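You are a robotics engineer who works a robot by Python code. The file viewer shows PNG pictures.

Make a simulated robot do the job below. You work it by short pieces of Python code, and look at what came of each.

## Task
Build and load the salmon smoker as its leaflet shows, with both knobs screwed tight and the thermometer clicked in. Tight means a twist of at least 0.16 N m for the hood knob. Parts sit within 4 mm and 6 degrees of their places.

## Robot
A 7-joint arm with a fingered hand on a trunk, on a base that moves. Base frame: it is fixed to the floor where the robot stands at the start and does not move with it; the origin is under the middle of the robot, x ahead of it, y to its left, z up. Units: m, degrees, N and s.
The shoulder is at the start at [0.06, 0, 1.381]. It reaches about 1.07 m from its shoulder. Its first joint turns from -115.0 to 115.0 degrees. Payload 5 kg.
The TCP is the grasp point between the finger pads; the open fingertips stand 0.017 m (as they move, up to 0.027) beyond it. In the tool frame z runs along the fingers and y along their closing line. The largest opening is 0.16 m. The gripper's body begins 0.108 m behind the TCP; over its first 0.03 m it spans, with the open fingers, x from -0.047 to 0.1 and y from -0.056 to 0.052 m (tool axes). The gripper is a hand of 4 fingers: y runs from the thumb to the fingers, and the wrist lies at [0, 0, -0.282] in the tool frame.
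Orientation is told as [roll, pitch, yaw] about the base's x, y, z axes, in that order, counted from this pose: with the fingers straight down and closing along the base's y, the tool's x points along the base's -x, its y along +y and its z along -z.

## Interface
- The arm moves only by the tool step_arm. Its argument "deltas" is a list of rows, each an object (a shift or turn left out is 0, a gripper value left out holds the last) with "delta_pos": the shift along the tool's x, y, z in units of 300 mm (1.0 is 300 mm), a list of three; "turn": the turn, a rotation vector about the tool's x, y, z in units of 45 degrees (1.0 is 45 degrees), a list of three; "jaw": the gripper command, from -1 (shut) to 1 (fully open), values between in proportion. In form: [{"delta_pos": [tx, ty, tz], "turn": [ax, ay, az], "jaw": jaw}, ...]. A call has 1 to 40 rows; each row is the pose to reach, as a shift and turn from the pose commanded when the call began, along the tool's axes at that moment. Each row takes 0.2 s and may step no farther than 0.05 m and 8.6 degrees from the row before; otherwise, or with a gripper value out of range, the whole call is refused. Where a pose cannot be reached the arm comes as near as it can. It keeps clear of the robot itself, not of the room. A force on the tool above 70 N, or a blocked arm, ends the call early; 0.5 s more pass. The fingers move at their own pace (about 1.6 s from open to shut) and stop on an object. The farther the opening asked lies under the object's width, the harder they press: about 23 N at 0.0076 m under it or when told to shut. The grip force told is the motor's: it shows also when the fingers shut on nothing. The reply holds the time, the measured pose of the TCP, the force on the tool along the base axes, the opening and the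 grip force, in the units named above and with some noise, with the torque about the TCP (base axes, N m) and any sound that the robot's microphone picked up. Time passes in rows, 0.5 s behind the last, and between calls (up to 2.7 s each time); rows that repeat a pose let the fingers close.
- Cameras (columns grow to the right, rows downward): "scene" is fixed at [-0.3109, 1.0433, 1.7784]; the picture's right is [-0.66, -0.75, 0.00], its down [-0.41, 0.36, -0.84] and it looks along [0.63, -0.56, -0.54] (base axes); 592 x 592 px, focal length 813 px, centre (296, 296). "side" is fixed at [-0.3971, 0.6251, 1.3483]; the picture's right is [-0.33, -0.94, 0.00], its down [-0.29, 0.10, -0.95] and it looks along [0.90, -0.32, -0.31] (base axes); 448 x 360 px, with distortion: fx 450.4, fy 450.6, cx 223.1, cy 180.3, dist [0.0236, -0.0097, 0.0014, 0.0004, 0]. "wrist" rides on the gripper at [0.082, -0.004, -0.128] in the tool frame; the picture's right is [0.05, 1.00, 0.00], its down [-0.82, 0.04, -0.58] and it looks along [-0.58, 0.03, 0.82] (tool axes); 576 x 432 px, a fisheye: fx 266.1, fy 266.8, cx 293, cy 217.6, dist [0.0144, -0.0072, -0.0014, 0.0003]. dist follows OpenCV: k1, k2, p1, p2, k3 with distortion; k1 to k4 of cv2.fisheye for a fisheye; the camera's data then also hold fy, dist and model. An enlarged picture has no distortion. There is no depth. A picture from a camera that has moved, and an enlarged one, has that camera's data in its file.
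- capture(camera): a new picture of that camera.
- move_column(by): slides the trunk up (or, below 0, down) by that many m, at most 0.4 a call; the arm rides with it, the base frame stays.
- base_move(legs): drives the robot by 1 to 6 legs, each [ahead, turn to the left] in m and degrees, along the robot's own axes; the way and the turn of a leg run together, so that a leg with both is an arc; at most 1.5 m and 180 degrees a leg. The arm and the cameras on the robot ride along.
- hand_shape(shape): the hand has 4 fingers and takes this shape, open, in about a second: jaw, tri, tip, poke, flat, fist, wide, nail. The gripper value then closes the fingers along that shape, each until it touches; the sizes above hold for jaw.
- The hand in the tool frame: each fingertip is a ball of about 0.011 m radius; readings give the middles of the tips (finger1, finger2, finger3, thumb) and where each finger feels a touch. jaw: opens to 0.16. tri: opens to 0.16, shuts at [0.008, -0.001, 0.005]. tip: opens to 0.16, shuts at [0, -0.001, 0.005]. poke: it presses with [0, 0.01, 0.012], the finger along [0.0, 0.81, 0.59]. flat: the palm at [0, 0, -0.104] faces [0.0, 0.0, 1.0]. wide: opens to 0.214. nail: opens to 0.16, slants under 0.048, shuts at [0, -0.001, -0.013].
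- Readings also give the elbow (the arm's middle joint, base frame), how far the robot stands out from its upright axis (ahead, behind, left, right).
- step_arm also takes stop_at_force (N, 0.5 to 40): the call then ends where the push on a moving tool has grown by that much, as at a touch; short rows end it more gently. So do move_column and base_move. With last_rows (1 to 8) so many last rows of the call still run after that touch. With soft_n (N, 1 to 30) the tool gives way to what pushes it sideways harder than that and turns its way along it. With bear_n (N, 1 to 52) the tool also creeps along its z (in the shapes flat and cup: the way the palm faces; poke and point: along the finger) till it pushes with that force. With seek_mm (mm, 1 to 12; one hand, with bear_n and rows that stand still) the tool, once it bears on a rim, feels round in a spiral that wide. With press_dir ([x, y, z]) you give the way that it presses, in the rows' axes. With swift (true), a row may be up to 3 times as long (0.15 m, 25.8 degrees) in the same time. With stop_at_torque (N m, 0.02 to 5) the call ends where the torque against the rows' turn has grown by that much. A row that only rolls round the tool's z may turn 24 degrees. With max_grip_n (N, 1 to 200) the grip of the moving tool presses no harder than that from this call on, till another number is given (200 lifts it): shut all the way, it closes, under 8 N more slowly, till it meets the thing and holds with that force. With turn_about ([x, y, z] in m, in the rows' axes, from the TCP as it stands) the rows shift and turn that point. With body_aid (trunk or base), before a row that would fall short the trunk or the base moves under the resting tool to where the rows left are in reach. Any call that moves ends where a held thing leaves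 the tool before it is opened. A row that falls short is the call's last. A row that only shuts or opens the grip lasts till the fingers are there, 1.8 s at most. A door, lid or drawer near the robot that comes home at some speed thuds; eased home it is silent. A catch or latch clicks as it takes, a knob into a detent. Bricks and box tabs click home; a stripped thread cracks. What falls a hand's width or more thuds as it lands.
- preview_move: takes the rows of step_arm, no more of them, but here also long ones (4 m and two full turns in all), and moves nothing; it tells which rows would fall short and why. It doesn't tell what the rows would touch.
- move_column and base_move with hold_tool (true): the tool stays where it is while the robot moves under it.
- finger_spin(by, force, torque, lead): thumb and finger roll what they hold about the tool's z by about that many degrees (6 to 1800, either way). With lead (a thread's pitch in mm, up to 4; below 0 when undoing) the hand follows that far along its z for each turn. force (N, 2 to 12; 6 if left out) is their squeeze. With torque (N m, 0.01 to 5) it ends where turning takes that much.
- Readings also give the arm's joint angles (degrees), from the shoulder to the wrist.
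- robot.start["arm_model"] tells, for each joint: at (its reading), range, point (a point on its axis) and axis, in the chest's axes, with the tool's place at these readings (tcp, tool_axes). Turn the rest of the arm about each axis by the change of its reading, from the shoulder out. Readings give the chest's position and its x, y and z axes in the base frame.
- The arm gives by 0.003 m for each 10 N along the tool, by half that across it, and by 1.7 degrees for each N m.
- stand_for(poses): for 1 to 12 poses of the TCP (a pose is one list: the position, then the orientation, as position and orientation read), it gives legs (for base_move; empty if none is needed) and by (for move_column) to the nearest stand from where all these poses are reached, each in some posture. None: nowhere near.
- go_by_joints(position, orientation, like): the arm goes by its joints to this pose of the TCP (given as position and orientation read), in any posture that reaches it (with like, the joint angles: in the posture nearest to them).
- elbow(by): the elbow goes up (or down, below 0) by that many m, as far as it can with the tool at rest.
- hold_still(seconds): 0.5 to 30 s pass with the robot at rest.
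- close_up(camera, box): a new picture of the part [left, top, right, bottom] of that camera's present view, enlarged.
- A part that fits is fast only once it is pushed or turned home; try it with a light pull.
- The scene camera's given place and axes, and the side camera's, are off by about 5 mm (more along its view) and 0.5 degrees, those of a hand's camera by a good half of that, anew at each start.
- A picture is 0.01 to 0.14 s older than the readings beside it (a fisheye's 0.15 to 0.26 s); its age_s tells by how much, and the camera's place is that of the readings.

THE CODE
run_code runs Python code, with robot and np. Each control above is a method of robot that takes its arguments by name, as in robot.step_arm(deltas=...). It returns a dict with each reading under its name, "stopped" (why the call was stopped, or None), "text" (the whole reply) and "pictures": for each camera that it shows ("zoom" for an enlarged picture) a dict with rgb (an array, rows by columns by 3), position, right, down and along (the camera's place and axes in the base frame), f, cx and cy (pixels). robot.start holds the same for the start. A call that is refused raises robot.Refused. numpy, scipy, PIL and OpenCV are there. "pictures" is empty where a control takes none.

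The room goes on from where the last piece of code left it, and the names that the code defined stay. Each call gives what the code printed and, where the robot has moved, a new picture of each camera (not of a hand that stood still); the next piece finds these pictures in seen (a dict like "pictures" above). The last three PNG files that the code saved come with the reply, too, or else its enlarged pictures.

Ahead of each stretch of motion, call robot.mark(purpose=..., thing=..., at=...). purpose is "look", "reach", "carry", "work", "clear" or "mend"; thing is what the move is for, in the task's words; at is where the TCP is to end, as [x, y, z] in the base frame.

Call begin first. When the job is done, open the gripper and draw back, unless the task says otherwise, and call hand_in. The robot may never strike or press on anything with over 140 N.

Request:
begin()

```text
The code runs in /workdir/runs/start0.
clock: 0.0
position: [0.3589, -0.529, 1.1616]
orientation: [0.0, -0.1, 0.1]
contact_force: [1.1, 0.4, -0.6]
ft_torque: [0.02, 0.02, 0.02]
grip_width: 0.1602
gripper_force: 0.0
shape: jaw
fingertips: [[0.0294, 0.09, 0.0075], [0.0005, 0.0896, 0.0078], [-0.0306, 0.0901, 0.0073], [0.0003, -0.0922, 0.0036]]
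joint angles: [89.5, 47.0, 42.9, 89.2, -54.7, 68.4, -145.1]
elbow: [0.0912, -0.3034, 1.6207]
trunk travel left (down, up): [-0.99, 0.0]
robot x, y, heading: [0.0009, 0.0029, 0.0]
stands out: [0.425, 0.302, 0.345, 0.638]
chest position: [0.0005, -0.0008, 1.3812]
chest axes: [[1.0, 0.0, 0.0], [0.0, 1.0, 0.0001], [0.0, -0.0001, 1.0]]
at 0 s; pictures: scene, wrist, side
```

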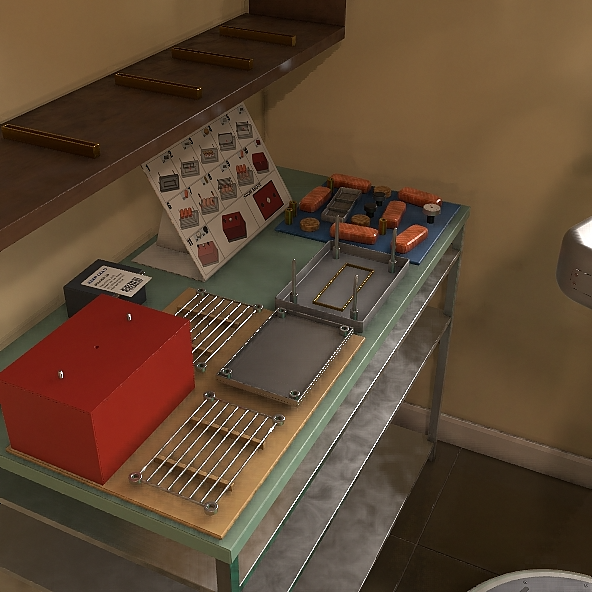

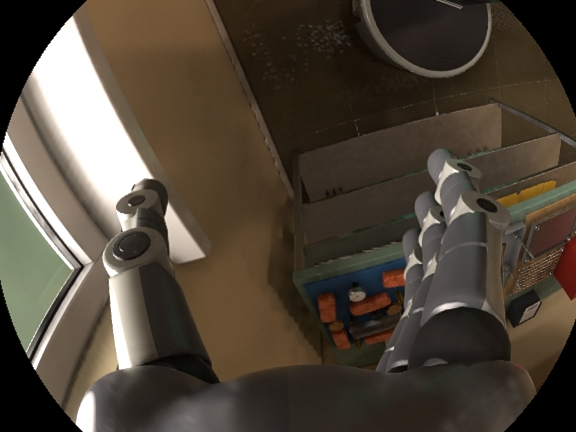

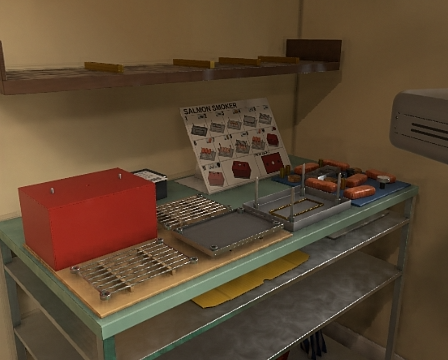

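```python
from PIL import Image
import cv2
print(robot.start.keys())
print(robot.start['arm_model'])
for k,v in robot.start['pictures'].items():
    print(k,{a:b for a,b in v.items() if a!='rgb'})
r=robot.close_up(camera='side',box=[172,90,302,200]); Image.fromarray(r['pictures']['zoom']['rgb']).save('a.png'); print(r['text'])
r=robot.close_up(camera='scene',box=[130,95,310,285]); Image.fromarray(r['pictures']['zoom']['rgb']).save('b.png'); print(r['text'])
r=robot.close_up(camera='scene',box=[270,130,470,300]); Image.fromarray(r['pictures']['zoom']['rgb']).save('c.png'); print(r['text'])
```

```text
dict_keys(['stopped', 'text', 'clock', 'position', 'orientation', 'contact_force', 'ft_torque', 'grip_width', 'gripper_force', 'shape', 'fingertips', 'joint angles', 'elbow', 'trunk travel left (down, up)', 'robot x, y, heading', 'stands out', 'chest position', 'chest axes', 'pictures', 'arm_model'])
{'at': [89.54, 47.04, 42.93, 89.17, -54.65, 68.37, -145.07], 'range': [[-112.0, 112.0], [-18.0, 155.0], [-147.0, 147.0], [2.0, 147.0], [-164.0, 164.0], [-164.0, 164.0], [-172.0, 172.0]], 'point': [[0.06, 0.0002, -0.0999], [0.06, 0.0002, 0.0001], [0.0606, -0.0847, 0.0792], [0.0893, -0.3024, 0.2426], [0.1754, -0.3945, 0.2037], [0.3585, -0.5292, 0.0632], [0.3586, -0.5293, -0.0068]], 'axis': [[0.0, -0.0001, -1.0], [1.0, 0.0081, 0.0], [0.0059, -0.7317, 0.6816], [0.7284, 0.4702, 0.4984], [0.6851, -0.5041, -0.5258], [0.7104, 0.4951, -0.5002], [0.0006, -0.0009, -1.0]], 'slides': [False, False, False, False, False, False, False], 'tcp': [0.3587, -0.5295, -0.2186], 'tool_axes': [[-1.0, 0.0005, -0.0006], [0.0005, 1.0, -0.0009], [0.0006, -0.0009, -1.0]]}
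scene {'position': array([-0.3109,  1.0433,  1.7784]), 'right': array([-0.6624, -0.7492,  0.    ]), 'down': array([-0.4062,  0.3591, -0.8403]), 'along': array([ 0.6295, -0.5566, -0.5422]), 'f': 813.3, 'cx': 296.0, 'cy': 296.0, 'age_s': 0.088}
wrist {'position': array([ 0.277 , -0.5338,  1.29  ]), 'right': array([-5.050e-02,  9.987e-01, -3.000e-04]), 'down': array([0.815 , 0.0414, 0.578 ]), 'along': array([ 0.5772,  0.0289, -0.8161]), 'f': 266.1, 'cx': 293.0, 'cy': 217.6, 'fy': 266.8, 'dist': array([ 0.0144, -0.0072, -0.0014,  0.0003]), 'model': 'fisheye', 'age_s': 0.157}
side {'position': array([-0.3971,  0.6251,  1.3483]), 'right': array([-0.3348, -0.9423,  0.    ]), 'down': array([-0.2921,  0.1038, -0.9507]), 'along': array([ 0.8959, -0.3183, -0.31  ]), 'f': 450.4, 'cx': 223.1, 'cy': 180.3, 'fy': 450.6, 'dist': array([ 0.0236, -0.0097,  0.0014,  0.0004,  0.    ]), 'model': 'radial', 'age_s': 0.051}
3.26 times; it has an f, cx and cy of its own
3.12 times; it has an f, cx and cy of its own
2.96 times; it has an f, cx and cy of its own
at 0 s; pictures: a.png, b.png, c.png
```

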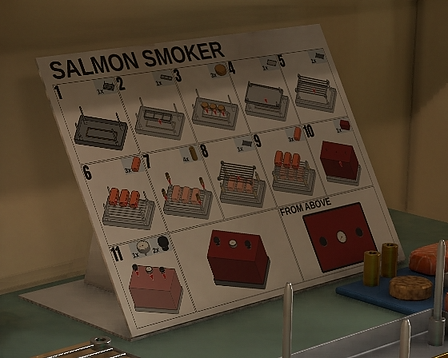

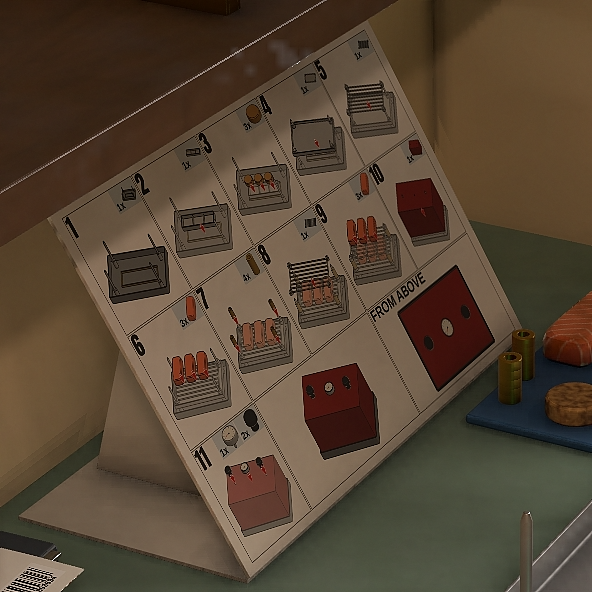

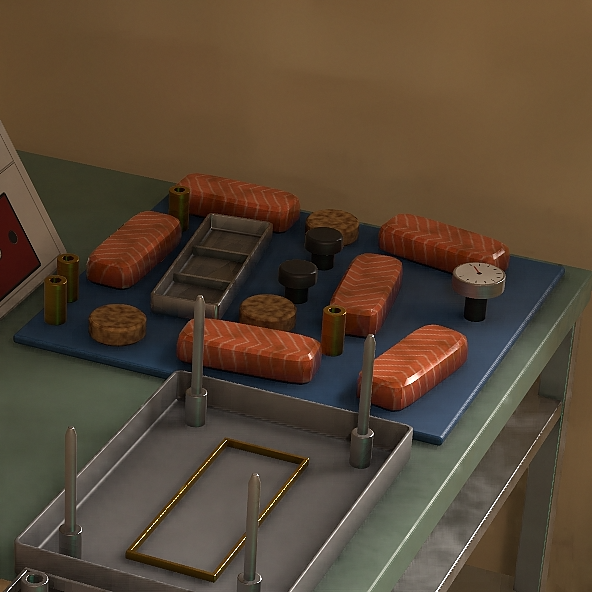

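```python
def zoom(cam,box,name=None,scale=1):
    r=robot.close_up(camera=cam,box=[int(b) for b in box]); p=r['pictures']['zoom']
    if name:
        im=Image.fromarray(p['rgb'])
        if scale!=1: im=im.resize((int(im.width*scale),int(im.height*scale)),Image.LANCZOS)
        im.save(name)
    return p
zoom('scene',[142,125,232,215],'a.png',1.6)
zoom('scene',[195,98,285,188],'b.png',1.6)
zoom('scene',[170,170,280,280],'c.png',1.6)
```

```text
at 0 s; pictures: a.png, b.png, c.png
```

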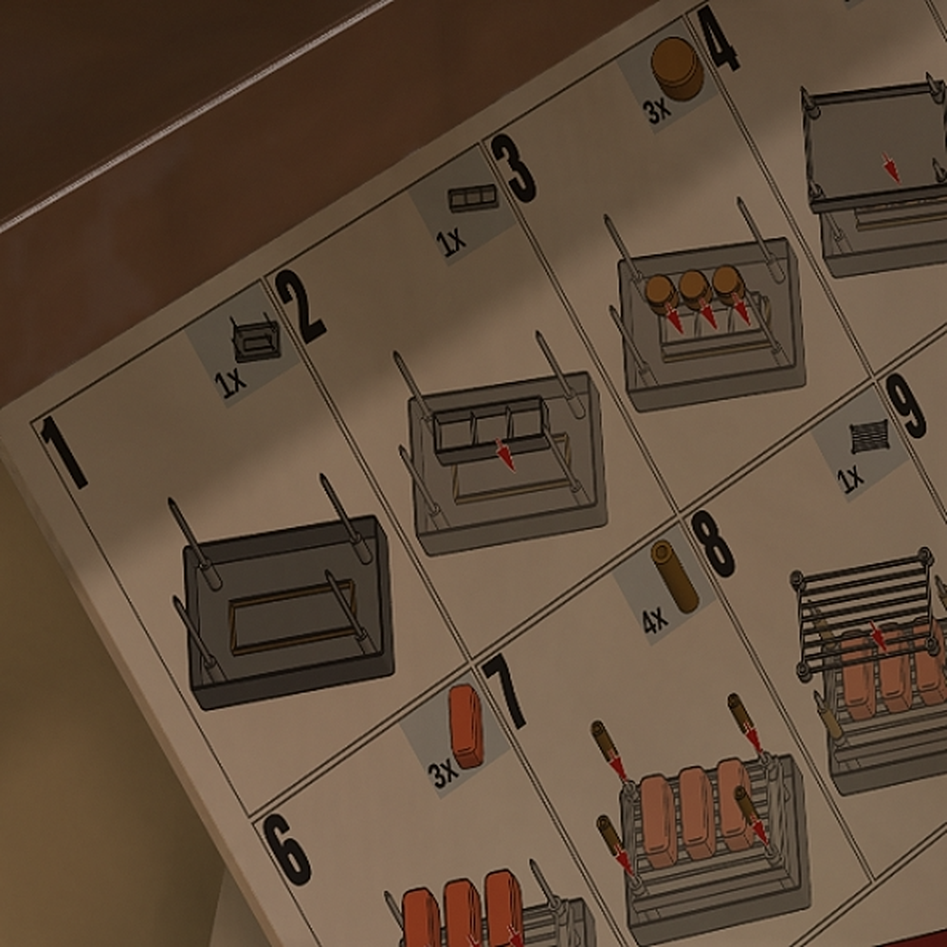

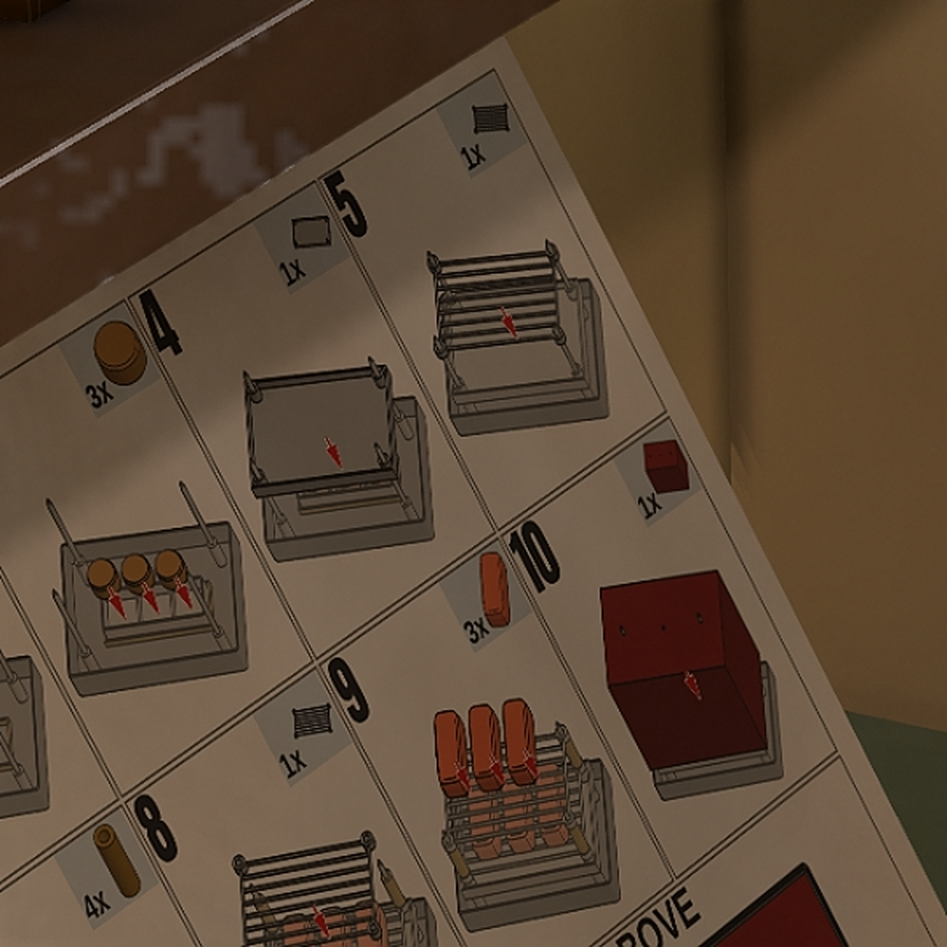

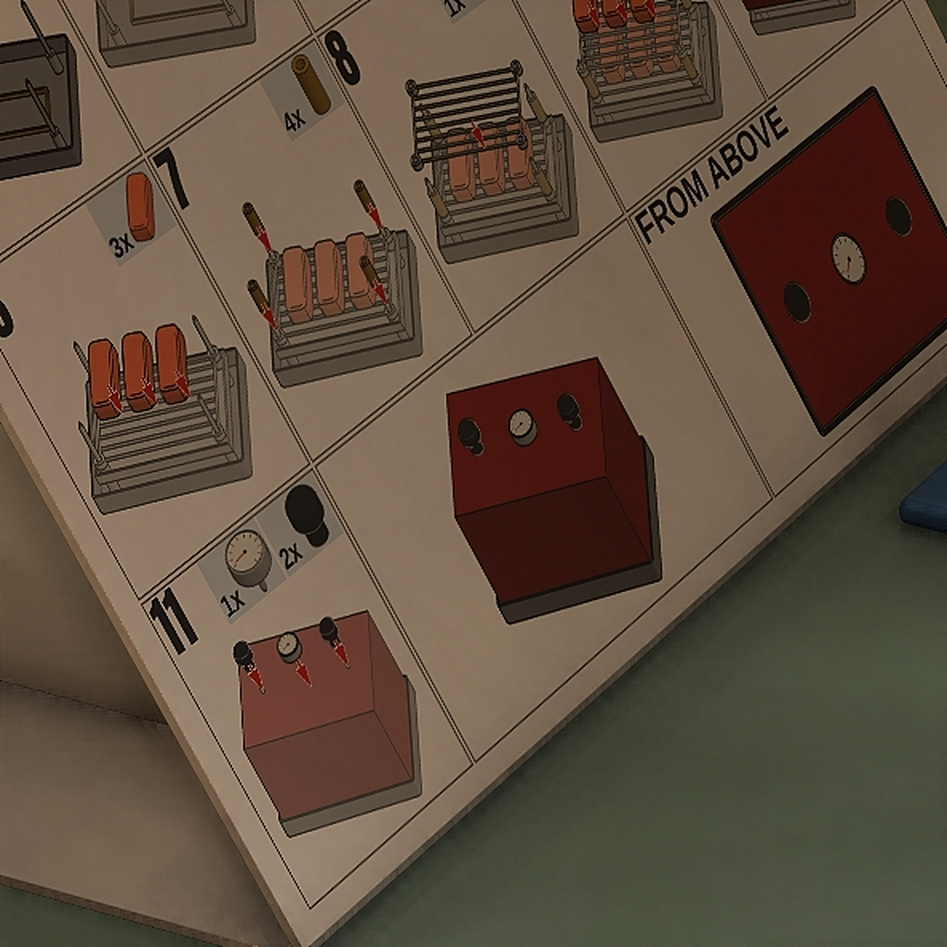

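```python
Z={}
Z['base_sc']=zoom('scene',[270,210,420,360],'a.png',1.6)
Z['base_si']=zoom('side',[236,162,358,260],'b.png',2.2)
Z['mat_si']=zoom('side',[268,130,418,250],'c.png',2.2)
for k,p in Z.items(): print(k,p['rgb'].shape,{a:b for a,b in p.items() if a!='rgb'})
```

```text
base_sc (592, 592, 3) {'position': array([-0.3109,  1.0433,  1.7784]), 'right': array([-0.6624, -0.7492,  0.    ]), 'down': array([-0.4062,  0.3591, -0.8403]), 'along': array([ 0.6295, -0.5566, -0.5422]), 'f': 3209.6, 'cx': 102.6, 'cy': 339.4, 'age_s': 0.088}
base_si (358, 448, 3) {'position': array([-0.3971,  0.6251,  1.3483]), 'right': array([-0.3348, -0.9423,  0.    ]), 'down': array([-0.2921,  0.1038, -0.9507]), 'along': array([ 0.8959, -0.3183, -0.31  ]), 'f': 1649.8, 'cx': -46.2, 'cy': 66.9, 'age_s': 0.051}
mat_si (358, 448, 3) {'position': array([-0.3971,  0.6251,  1.3483]), 'right': array([-0.3348, -0.9423,  0.    ]), 'down': array([-0.2921,  0.1038, -0.9507]), 'along': array([ 0.8959, -0.3183, -0.31  ]), 'f': 1346.9, 'cx': -133.3, 'cy': 150.2, 'age_s': 0.051}
at 0 s; pictures: a.png, b.png, c.png
```

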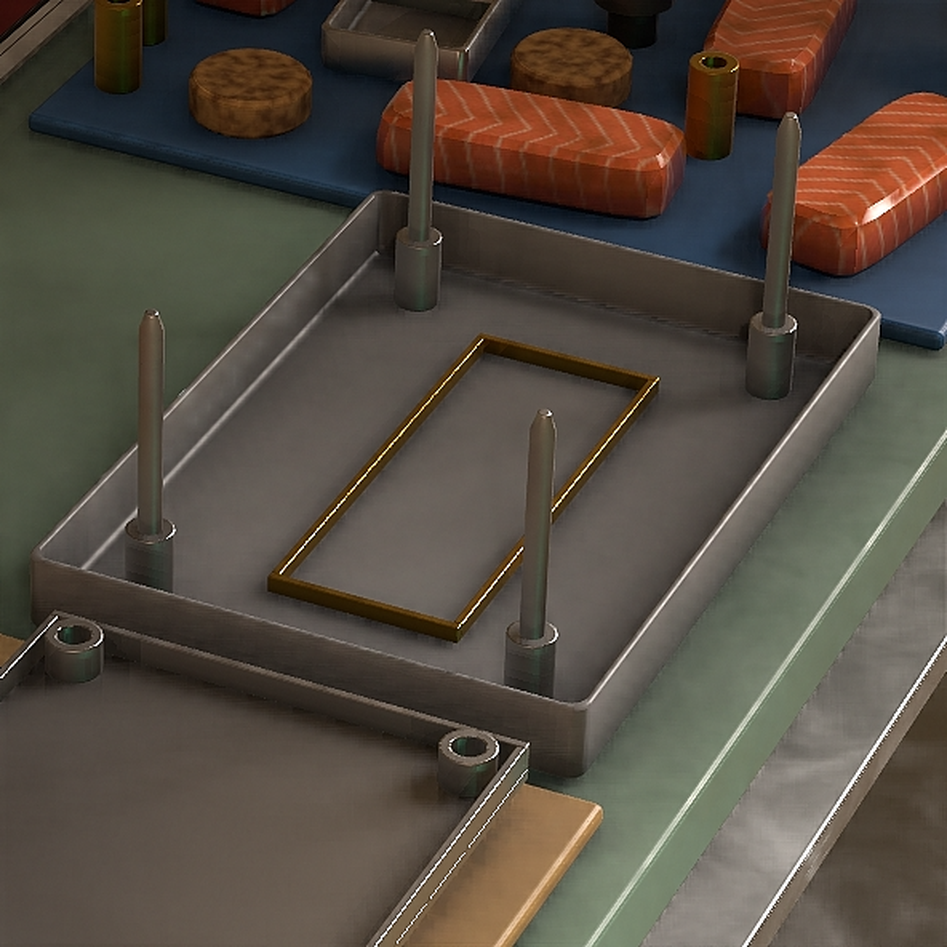

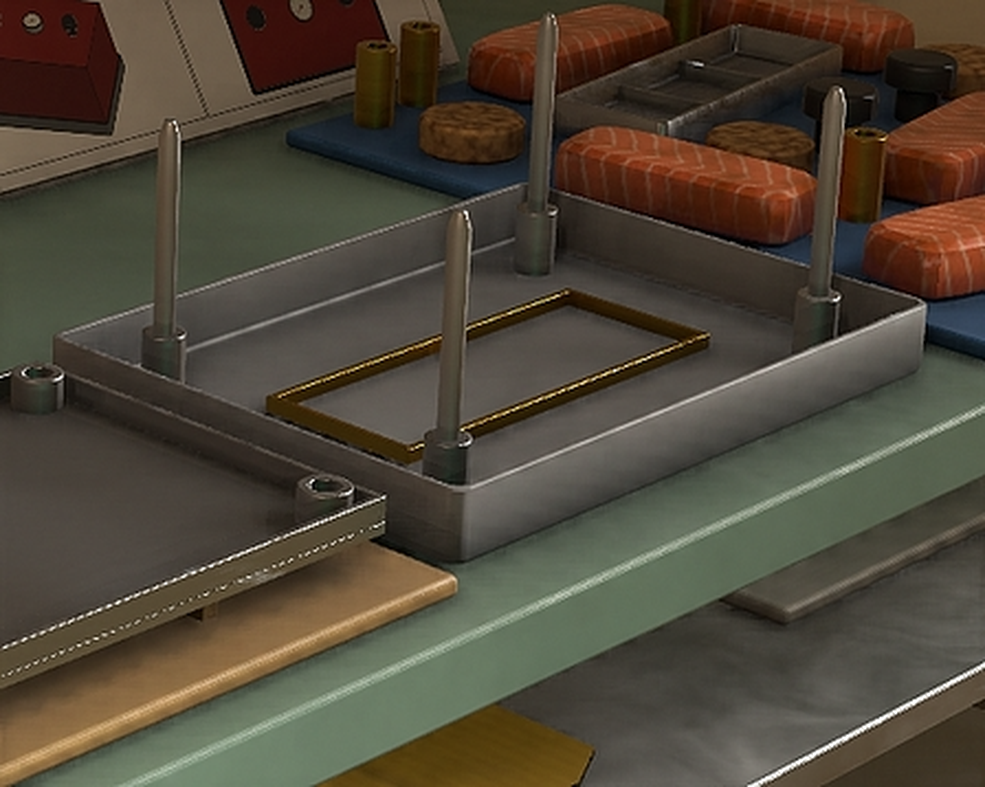

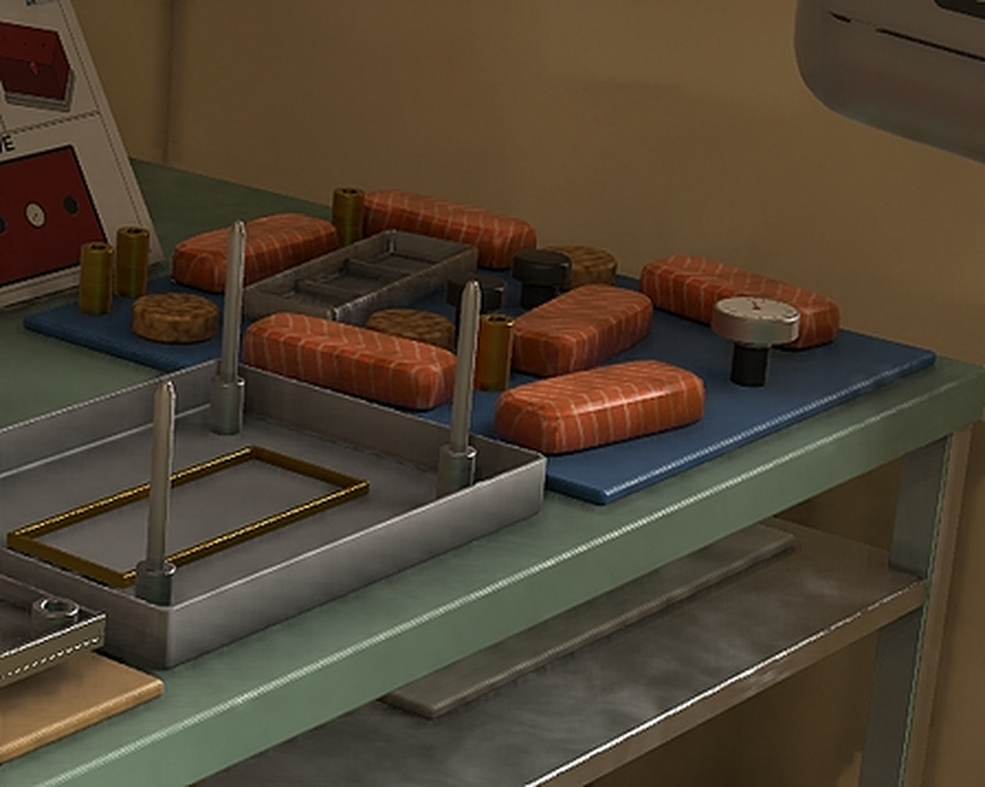

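```python
from scipy.spatial.transform import Rotation as Rot
from scipy.optimize import least_squares
np.set_printoptions(precision=4,suppress=True,linewidth=160)
def camR(p): 
    M=np.array([p['right'],p['down'],p['along']],float).T
    u,s,vt=np.linalg.svd(M); return u@vt
def ray(p,u,v):
    fx=p['f']; fy=p.get('fy',fx)
    x=(u-p['cx'])/fx; y=(v-p['cy'])/fy
    m=p.get('model')
    if m=='fisheye':
        td=np.hypot(x,y); th=td; k=p['dist']
        for i in range(20):
            th=td/(1+k[0]*th**2+k[1]*th**4+k[2]*th**6+k[3]*th**8)
        d=np.array([x/td*np.sin(th),y/td*np.sin(th),np.cos(th)]) if td>1e-9 else np.array([0,0,1.])
    elif m=='radial':
        q=cv2.undistortPoints(np.array([[[x,y]]],float),np.eye(3),np.array(p['dist'],float))[0,0]
        d=np.array([q[0],q[1],1.])
    else: d=np.array([x,y,1.])
    d=camR(p)@d
    return np.array(p['position'],float),d/np.linalg.norm(d)
def proj(p,X):
    X=np.atleast_2d(np.array(X,float)); c=(X-p['position'])@camR(p)
    fx=p['f']; fy=p.get('fy',fx); m=p.get('model')
    if m=='fisheye':
        r=np.hypot(c[:,0],c[:,1]); th=np.arctan2(r,c[:,2]); k=p['dist']
        td=th*(1+k[0]*th**2+k[1]*th**4+k[2]*th**6+k[3]*th**8)
        x=c[:,0]/(r+1e-12)*td; y=c[:,1]/(r+1e-12)*td
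    elif m=='radial':
        x=c[:,0]/c[:,2]; y=c[:,1]/c[:,2]; k1,k2,p1,p2,k3=p['dist']; r2=x*x+y*y
        s=1+k1*r2+k2*r2**2+k3*r2**3
        x,y=x*s+2*p1*x*y+p2*(r2+2*x*x), y*s+p1*(r2+2*y*y)+2*p2*x*y
    else: x=c[:,0]/c[:,2]; y=c[:,1]/c[:,2]
    return np.stack([x*fx+p['cx'],y*fy+p['cy']],1)
def onz(p,u,v,z):
    o,d=ray(p,u,v); return o+d*(z-o[2])/d[2]
def tri(rs):
    A=np.zeros((3,3)); b=np.zeros(3)
    for o,d in rs:
        P=np.eye(3)-np.outer(d,d); A+=P; b+=P@o
    X=np.linalg.solve(A,b)
    return X,[float(np.linalg.norm(np.cross(X-o,d))) for o,d in rs]
def us(u,s): return (u+0.5)/s-0.5
def rs(p,u,v,s): return ray(p,us(u,s),us(v,s))
pts={'tipFL':((151,313),(169,121)),'tipFR':((427,33),(549,14)),'tipNL':((544,412),(461,213)),'tipNR':((791,115),(836,89)),
'frFL':((270,577),(268,399)),'frFR':((483,337),(569,291)),'frNR':((659,378),(709,334)),'frNL':((457,628),(412,450)),
'rimNL':((584,708),(463,489)),'rimFL':((34,555),(56,338)),'rimNR':((878,312),(924,303)),'botNL':((584,776),(463,561)),'board':((603,809),(456,578)),'mat':((30,117),(287,134))}
for k,(a,b) in pts.items():
    print(k,*tri([rs(Z['base_sc'],*a,1.6),rs(Z['base_si'],*b,2.2)]))
Z['left_sc']=zoom('scene',[120,280,380,540],'a.png',1.6)
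Z['hood_sc']=zoom('scene',[0,280,210,490],'b.png',1.6)
Z['left_si']=zoom('side',[10,150,260,350],'c.png',2.2)
```

```text
tipFL [0.7519 0.1112 0.9512] [0.002428924279321824, 0.0024289242793216195]
tipFR [ 0.8365 -0.0921  0.9494] [0.00258291474383674, 0.0025829147438367174]
tipNL [0.6275 0.0587 0.9502] [0.002176015675897271, 0.0021760156758971402]
tipNR [ 0.711  -0.1436  0.9489] [0.0025341679465029645, 0.002534167946502996]
frFL [0.7302 0.0781 0.8467] [0.0026436161965247692, 0.002643616196524784]
frFR [ 0.7965 -0.0853  0.8458] [0.0026508514949374795, 0.0026508514949375927]
frNR [ 0.735  -0.1117  0.8461] [0.002483646142882815, 0.0024836461428827143]
frNL [0.6687 0.0512 0.8463] [0.0017524630131951215, 0.0017524630131949522]
rimNL [0.5886 0.0746 0.8671] [0.001488397353676591, 0.001488397353676821]
rimFL [0.7696 0.1467 0.8656] [0.0028117116904026592, 0.0028117116904025933]
rimNR [ 0.6952 -0.1799  0.8642] [0.0023222820869664637, 0.0023222820869663917]
botNL [0.588  0.0736 0.841 ] [0.0014495350668253524, 0.0014495350668255287]
board [0.5661 0.088  0.8467] [0.0016490836082152258, 0.0016490836082153227]
mat [ 1.0362 -0.0757  0.8409] [0.003713463118450484, 0.0037134631184506444]
at 0 s; pictures: a.png, b.png, c.png
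```

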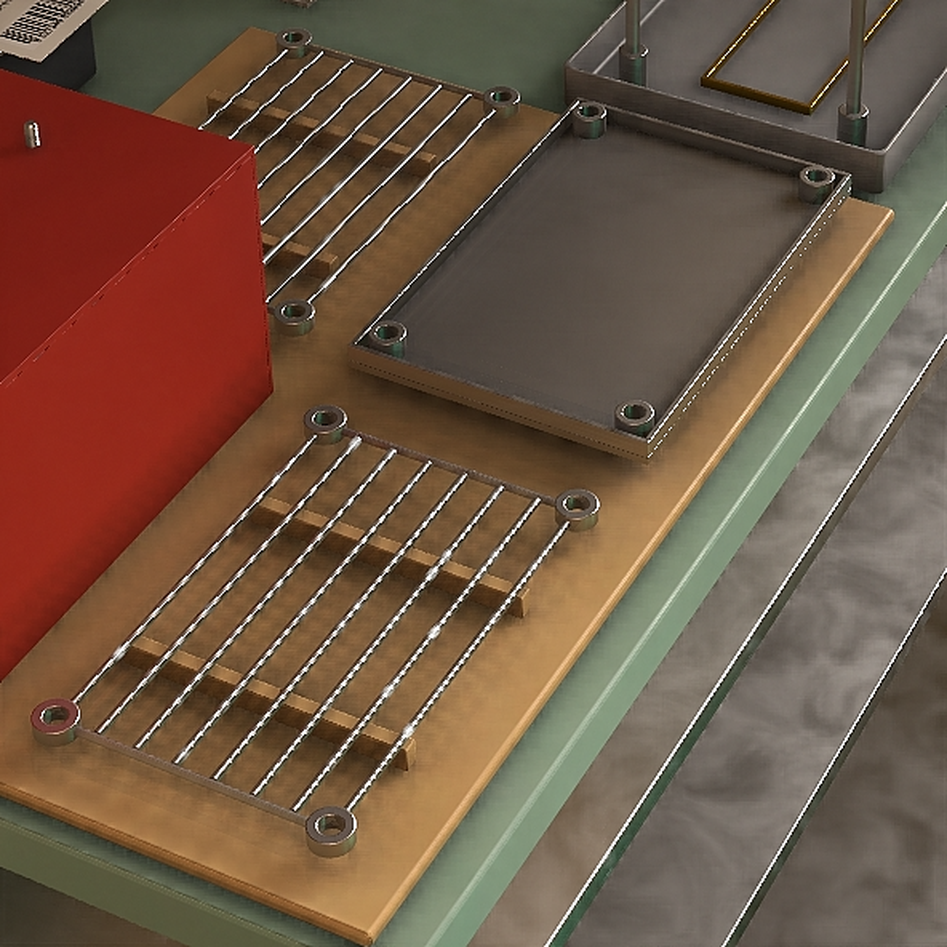

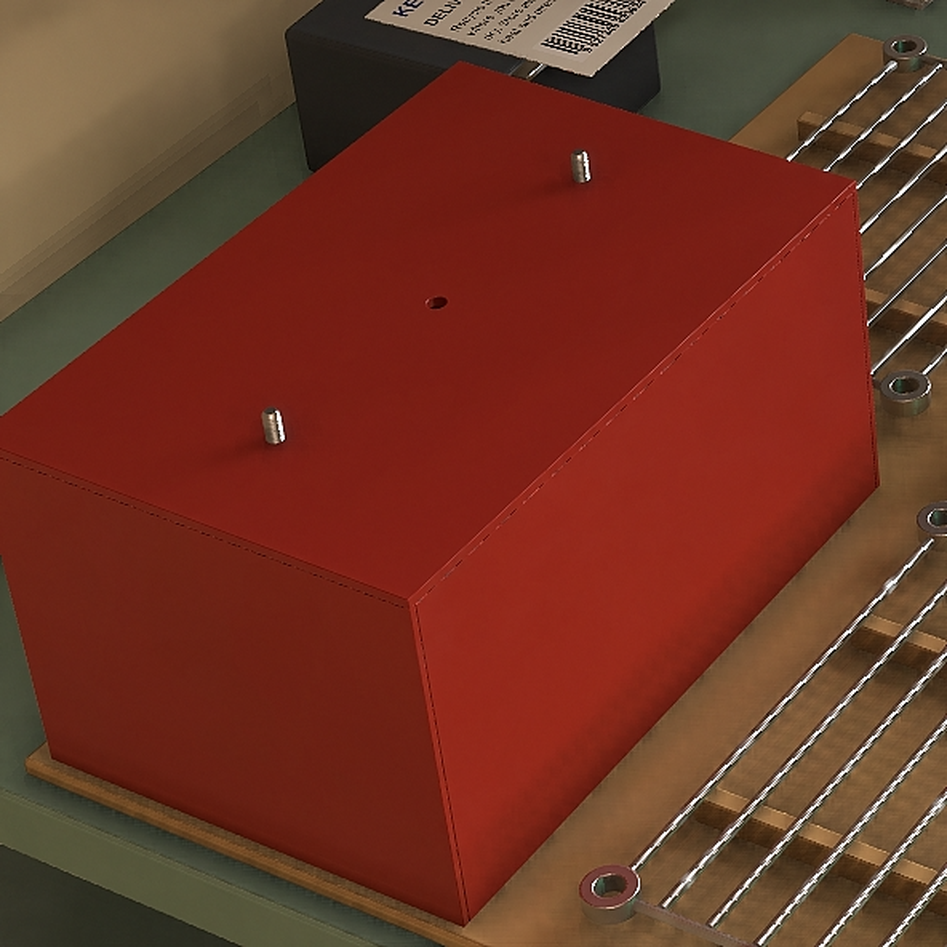

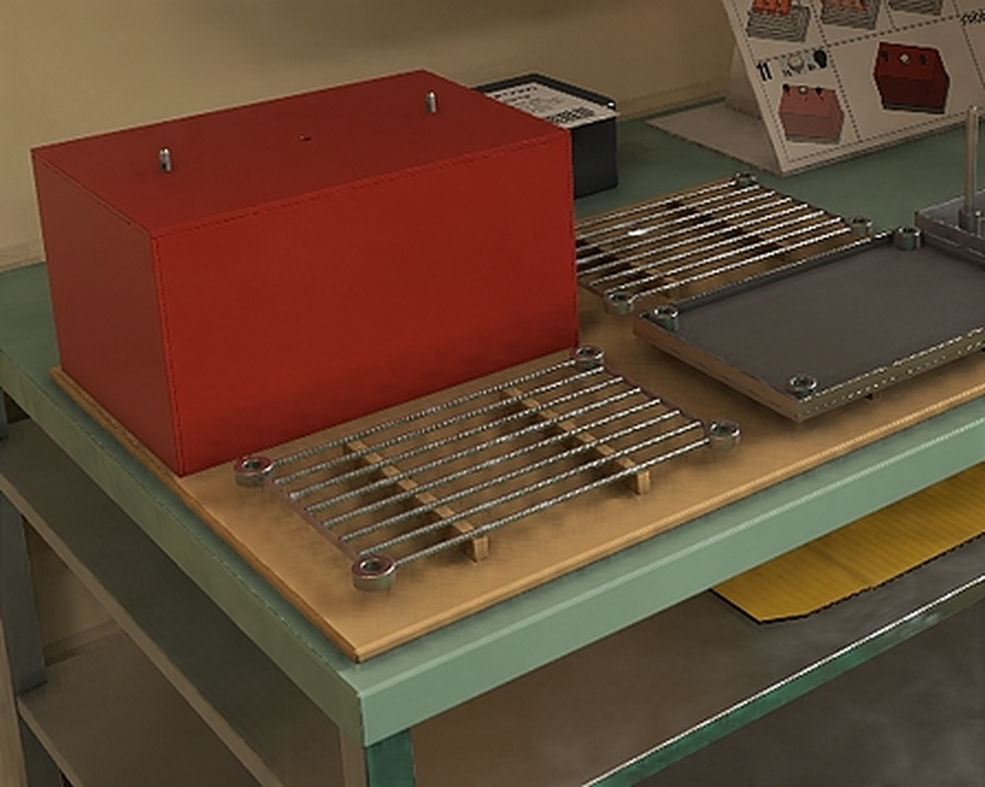

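```python
L=Z['left_sc'];H=Z['hood_sc'];S=Z['left_si']
pl={'r1NL':(L,(331,825),(373,566)),'r1FL':(L,(55,715),(253,465)),'r1FR':(L,(325,415),(587,353)),'r1NR':(L,(577,502),(721,429)),
'dNL':(L,(634,411),(802,382)),'dFL':(L,(388,331),(664,312)),'dFR':(L,(588,111),(906,232)),'dcNL':(L,(648,441),(800,403)),'dcNLb':(L,(648,461),(800,421)),'dcFL':(L,(351,346),(636,317)),
'r2NL':(L,(293,311),(622,299)),'r2NR':(L,(501,95),(860,221)),'r2FR':(L,(293,39),(744,177)),
'hNL':(H,(414,601),(157,235)),'hNR':(H,(855,182),(570,130)),'hFR':(H,(462,62),(421,69)),'hNLb':(H,(467,924),(184,475)),'hFLb':(H,(53,759),(62,372)),'studL':(H,(272,412),(165,151)),'studR':(H,(580,153),(432,94)),'hole':(H,(436,302),(306,138)),'boardNL':(L,(368,934),(356,652))}
P0={}
for k,(p,a,b) in pl.items():
    X,e=tri([rs(p,*a,1.6),rs(S,*b,2.2)]); P0[k]=X; print(k,X,np.round(e[0],4))
for k,(a,b) in pts.items(): P0[k]=tri([rs(Z['base_sc'],*a,1.6),rs(Z['base_si'],*b,2.2)])[0]
d=P0['tipFL']-P0['tipFR']; print(np.linalg.norm(d),np.degrees(np.arctan2(d[1],d[0])))
d=P0['tipFL']-P0['tipNL']; print(np.linalg.norm(d),np.degrees(np.arctan2(d[1],d[0])))
for a,b in [('hNL','hNR'),('hNR','hFR'),('hNLb','hFLb'),('studL','studR'),('r1NL','r1FL'),('r1NL','r1NR'),('r2NL','r2NR'),('dNL','dFL'),('dFL','dFR'),('dcNL','dcFL'),('rimNL','rimFL'),('rimNL','rimNR'),('frFL','frFR'),('frFL','frNL')]:
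    d=P0[a]-P0[b]; print(a,b,np.linalg.norm(d).round(4),np.degrees(np.arctan2(d[1],d[0])).round(1))
sc=robot.start['pictures']['scene']; si=robot.start['pictures']['side']; w0=robot.start['pictures']['wrist']
for k,a,b in [('shelfR',(344,36),(340,66)),('shelfRtop',(345,27),(341,61))]:
    print(k,tri([ray(sc,*a),ray(si,*b)]))
Z['sh_si']=zoom('side',[0,0,448,360],'b.png',2.2)
Z['sh_sc']=zoom('scene',[0,0,400,400],'a.png',1.6)
Image.fromarray(w0['rgb']).resize((1152,864),Image.LANCZOS).save('c.png')
```

```text
r1NL [0.3969 0.5848 0.8717] 0.0012
r1FL [0.5224 0.6358 0.8716] 0.0018
r1FR [0.6081 0.4335 0.8684] 0.0028
r1NR [0.4811 0.3836 0.8694] 0.002
dNL [0.5054 0.3272 0.8778] 0.0016
dFL [0.6296 0.3787 0.8786] 0.0023
dFR [0.7145 0.1776 0.8757] 0.003
dcNL [0.4878 0.3341 0.874 ] 0.0019
dcNLb [0.4872 0.3345 0.8626] 0.0017
dcFL [0.6371 0.3957 0.8741] 0.002
r2NL [0.6893 0.3934 0.8645] 0.0018
r2NR [0.7716 0.1923 0.8647] 0.0025
r2FR [0.8953 0.2456 0.8646] 0.0031
hNL [0.5565 0.6714 0.9972] 0.0011
hNR [0.6562 0.4292 0.9982] 0.0014
hFR [0.8235 0.4994 0.9995] 0.0028
hNLb [0.5556 0.6733 0.8542] 0.001
hFLb [0.7264 0.7443 0.8517] 0.0026
studL [0.6574 0.666  1.0113] 0.0015
studR [0.7254 0.5044 1.0096] 0.0017
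hole [0.6914 0.586  0.9994] 0.0015
boardNL [0.3564 0.5979 0.8523] 0.0014
0.2202477941118631 112.59891839803397
0.13500751635678954 22.893304328111206
hNL hNR 0.2619 112.4
hNR hFR 0.1814 -157.2
hNLb hFLb 0.185 -157.4
studL studR 0.1753 112.8
r1NL r1FL 0.1355 -157.9
r1NL r1NR 0.2181 112.7
r2NL r2NR 0.2173 112.3
dNL dFL 0.1344 -157.5
dFL dFR 0.2183 112.9
dcNL dcFL 0.1615 -157.6
rimNL rimFL 0.1948 -158.3
rimNL rimNR 0.2759 112.7
frFL frFR 0.1763 112.1
frFL frNL 0.0672 23.7
shelfR (array([ 1.1403, -0.399 ,  1.2275]), [0.0004415136155444606, 0.0004415136155442392])
shelfRtop (array([ 1.1462, -0.4064,  1.2463]), [0.00048347341353234286, 0.00048347341353268715])
at 0 s; pictures: b.png, a.png, c.png
```

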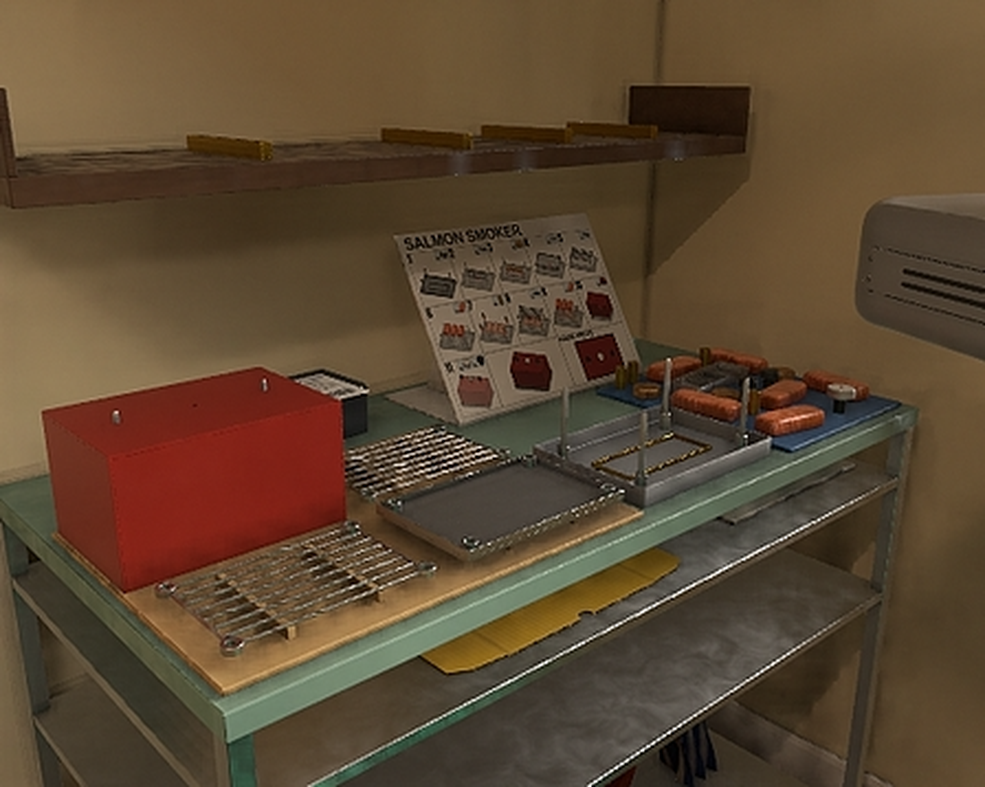

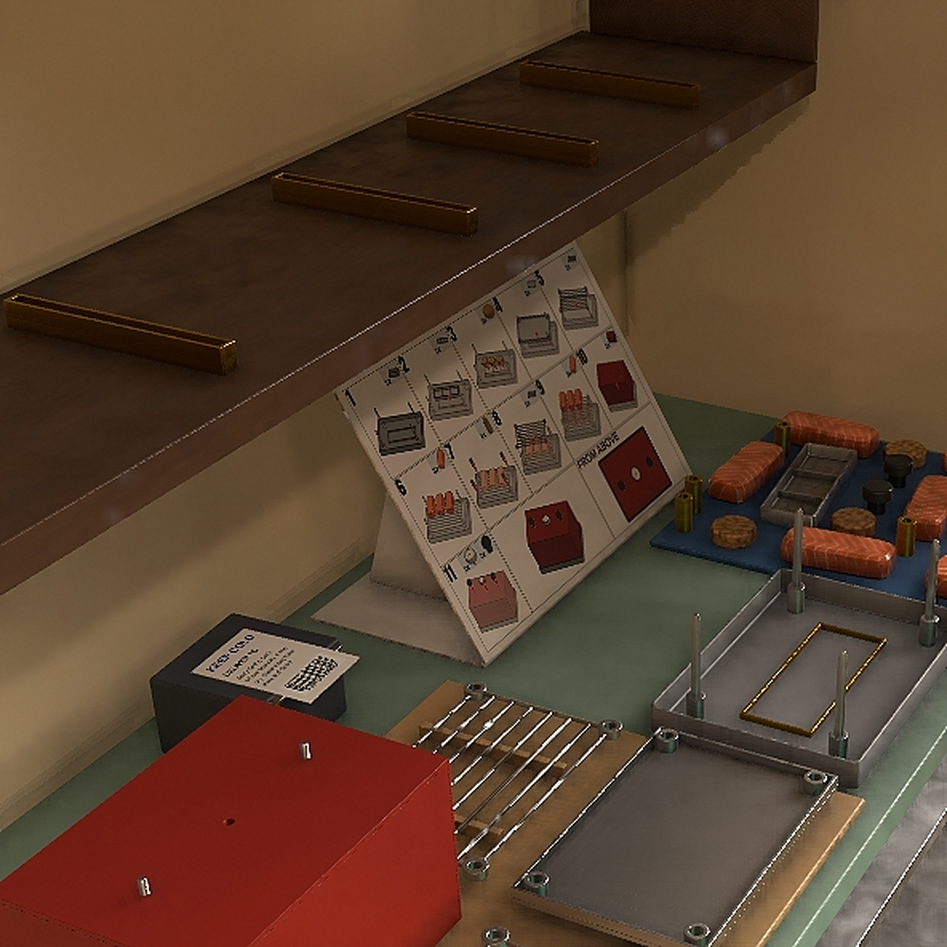

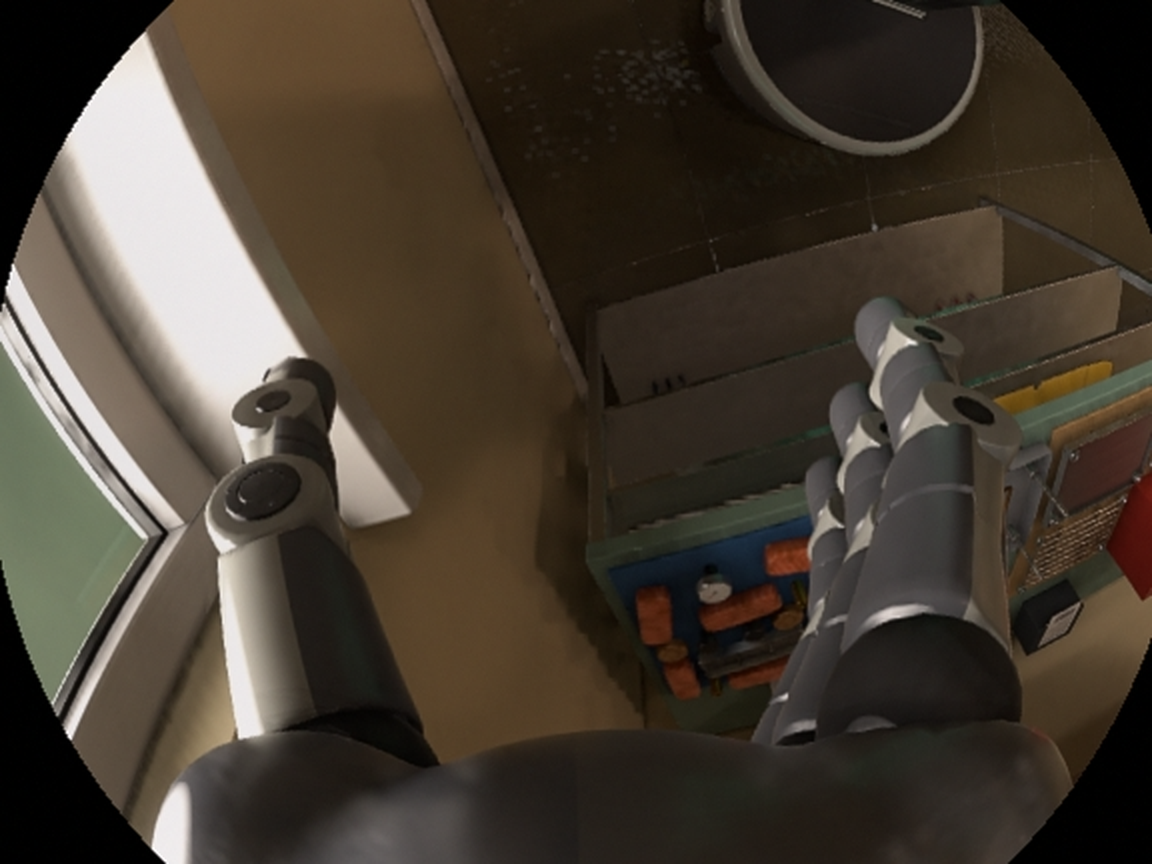

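```python
TH=np.radians(22.6); O=np.array([0.7317,-0.0165,0])
RB=Rot.from_euler('z',TH).as_matrix()
def W(b): return np.array(b,float)@RB.T+O
def B(w): return (np.array(w,float)-O)@RB
for k,v in P0.items(): print(k,B(v))
print('shelf',B([1.1403,-0.399,1.2275]),'robot',B([0,0,0]),'tcp',B([0.3589,-0.529,1.16]))
print('shelfL',B(onz(si,5,94,1.2275)))
def rect(p,z,ur,vr,res=0.0005,grid=0.05):
    # image: up = +u, left = +v
    U=np.arange(ur[1],ur[0],-res); V=np.arange(vr[1],vr[0],-res)
    uu,vv=np.meshgrid(U,V,indexing='ij')
    X=W(np.stack([uu.ravel(),vv.ravel(),np.full(uu.size,z)],1))
    q=proj(p,X).reshape(len(U),len(V),2).astype(np.float32)
    im=cv2.remap(p['rgb'],q[...,0],q[...,1],cv2.INTER_CUBIC)
    if grid:
        for u in np.arange(np.ceil(ur[0]/grid)*grid,ur[1],grid):
            y=int(round((ur[1]-u)/res)); cv2.line(im,(0,y),(12,y),(255,255,0),1); cv2.putText(im,'%.2f'%u,(14,y+4),0,0.4,(255,255,0),1)
            for v in np.arange(np.ceil(vr[0]/grid)*grid,vr[1],grid):
                x=int(round((vr[1]-v)/res)); cv2.drawMarker(im,(x,y),(255,255,0),cv2.MARKER_CROSS,5,1)
        for v in np.arange(np.ceil(vr[0]/grid)*grid,vr[1],grid):
            x=int(round((vr[1]-v)/res)); cv2.putText(im,'%.2f'%v,(x-15,12),0,0.4,(255,255,0),1)
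    return im
Z['mat_sc']=zoom('scene',[270,110,474,314])
Image.fromarray(rect(Z['mat_sc'],0.868,(-0.15,0.32),(-0.5,-0.1),0.0005)).save('a.png')
Z['m1']=zoom('scene',[275,160,385,270],'b.png',1.6)
Z['m2']=zoom('scene',[350,160,460,270],'c.png',1.6)
# wall / sill from the wrist picture
for nm,(u,v),z in [('skirt',(414,0),0.1),('skirt',(585,400),0.1),('benchNR',(590,548),0.84),('leg',(592,310),0.2)]:
    print(nm,B(onz(w0,us(u,2),us(v,2),z)))
for uv in [(420,490),(350,528),(170,30)]:
    for z in (0.9,1.0,1.1): print('sill',uv,B(onz(w0,us(uv[0],2),us(uv[1],2),z)))
```

```text
r1NL [-0.078   0.6838  0.8717]
r1FL [0.0574 0.6826 0.8716]
r1FR [0.0589 0.4629 0.8684]
r1NR [-0.0776  0.4656  0.8694]
dNL [-0.0769  0.4043  0.8778]
dFL [0.0576 0.4041 0.8786]
dFR [0.0587 0.1858 0.8757]
dcNL [-0.0904  0.4174  0.874 ]
dcNLb [-0.0908  0.418   0.8626]
dcFL [0.071  0.4169 0.8741]
r2NL [0.1184 0.3948 0.8645]
r2NR [0.1171 0.1775 0.8647]
r2FR [0.2517 0.1791 0.8646]
hNL [0.1026 0.7024 0.9972]
hNR [0.1016 0.4405 0.9982]
hFR [0.283  0.4411 0.9995]
hNLb [0.1026 0.7045 0.8542]
hFLb [0.2875 0.7044 0.8517]
studL [0.1937 0.6587 1.0113]
studR [0.1944 0.4833 1.0096]
hole [0.1943 0.5717 0.9994]
boardNL [-0.1103  0.7115  0.8523]
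tipFL [0.0677 0.1101 0.9512]
tipFR [ 0.0677 -0.1101  0.9494]
tipNL [-0.0673  0.1094  0.9502]
tipNR [-0.068  -0.1093  0.9489]
frFL [0.035  0.0879 0.8467]
frFR [ 0.0334 -0.0884  0.8458]
frNR [-0.0335 -0.0891  0.8461]
frNL [-0.0322  0.0867  0.8463]
rimNL [-0.097   0.1391  0.8671]
rimFL [0.0977 0.1361 0.8656]
rimNR [-0.0965 -0.1368  0.8642]
botNL [-0.0981  0.1385  0.841 ]
board [-0.1127  0.1601  0.8467]
mat [ 0.2583 -0.1717  0.8409]
shelf [ 0.2302 -0.5102  1.2275] robot [-0.6692  0.2964  0.    ] tcp [-0.5411 -0.3299  1.16  ]
shelfL [0.2131 0.7246 1.2275]
skirt [-0.9912 -0.5517  0.1   ]
skirt [ 0.0658 -0.5525  0.1   ]
benchNR [-0.1571 -0.4637  0.84  ]
leg [-0.2038 -0.439   0.2   ]
sill (420, 490) [-0.3522 -0.5762  0.9   ]
sill (420, 490) [-0.4205 -0.5061  1.    ]
sill (420, 490) [-0.4888 -0.436   1.1   ]
sill (350, 528) [-0.329  -0.6875  0.9   ]
sill (350, 528) [-0.4032 -0.5888  1.    ]
sill (350, 528) [-0.4775 -0.4902  1.1   ]
sill (170, 30) [-0.8481 -0.5775  0.9   ]
sill (170, 30) [-0.7893 -0.507   1.    ]
sill (170, 30) [-0.7304 -0.4366  1.1   ]
at 0 s; pictures: a.png, b.png, c.png
```

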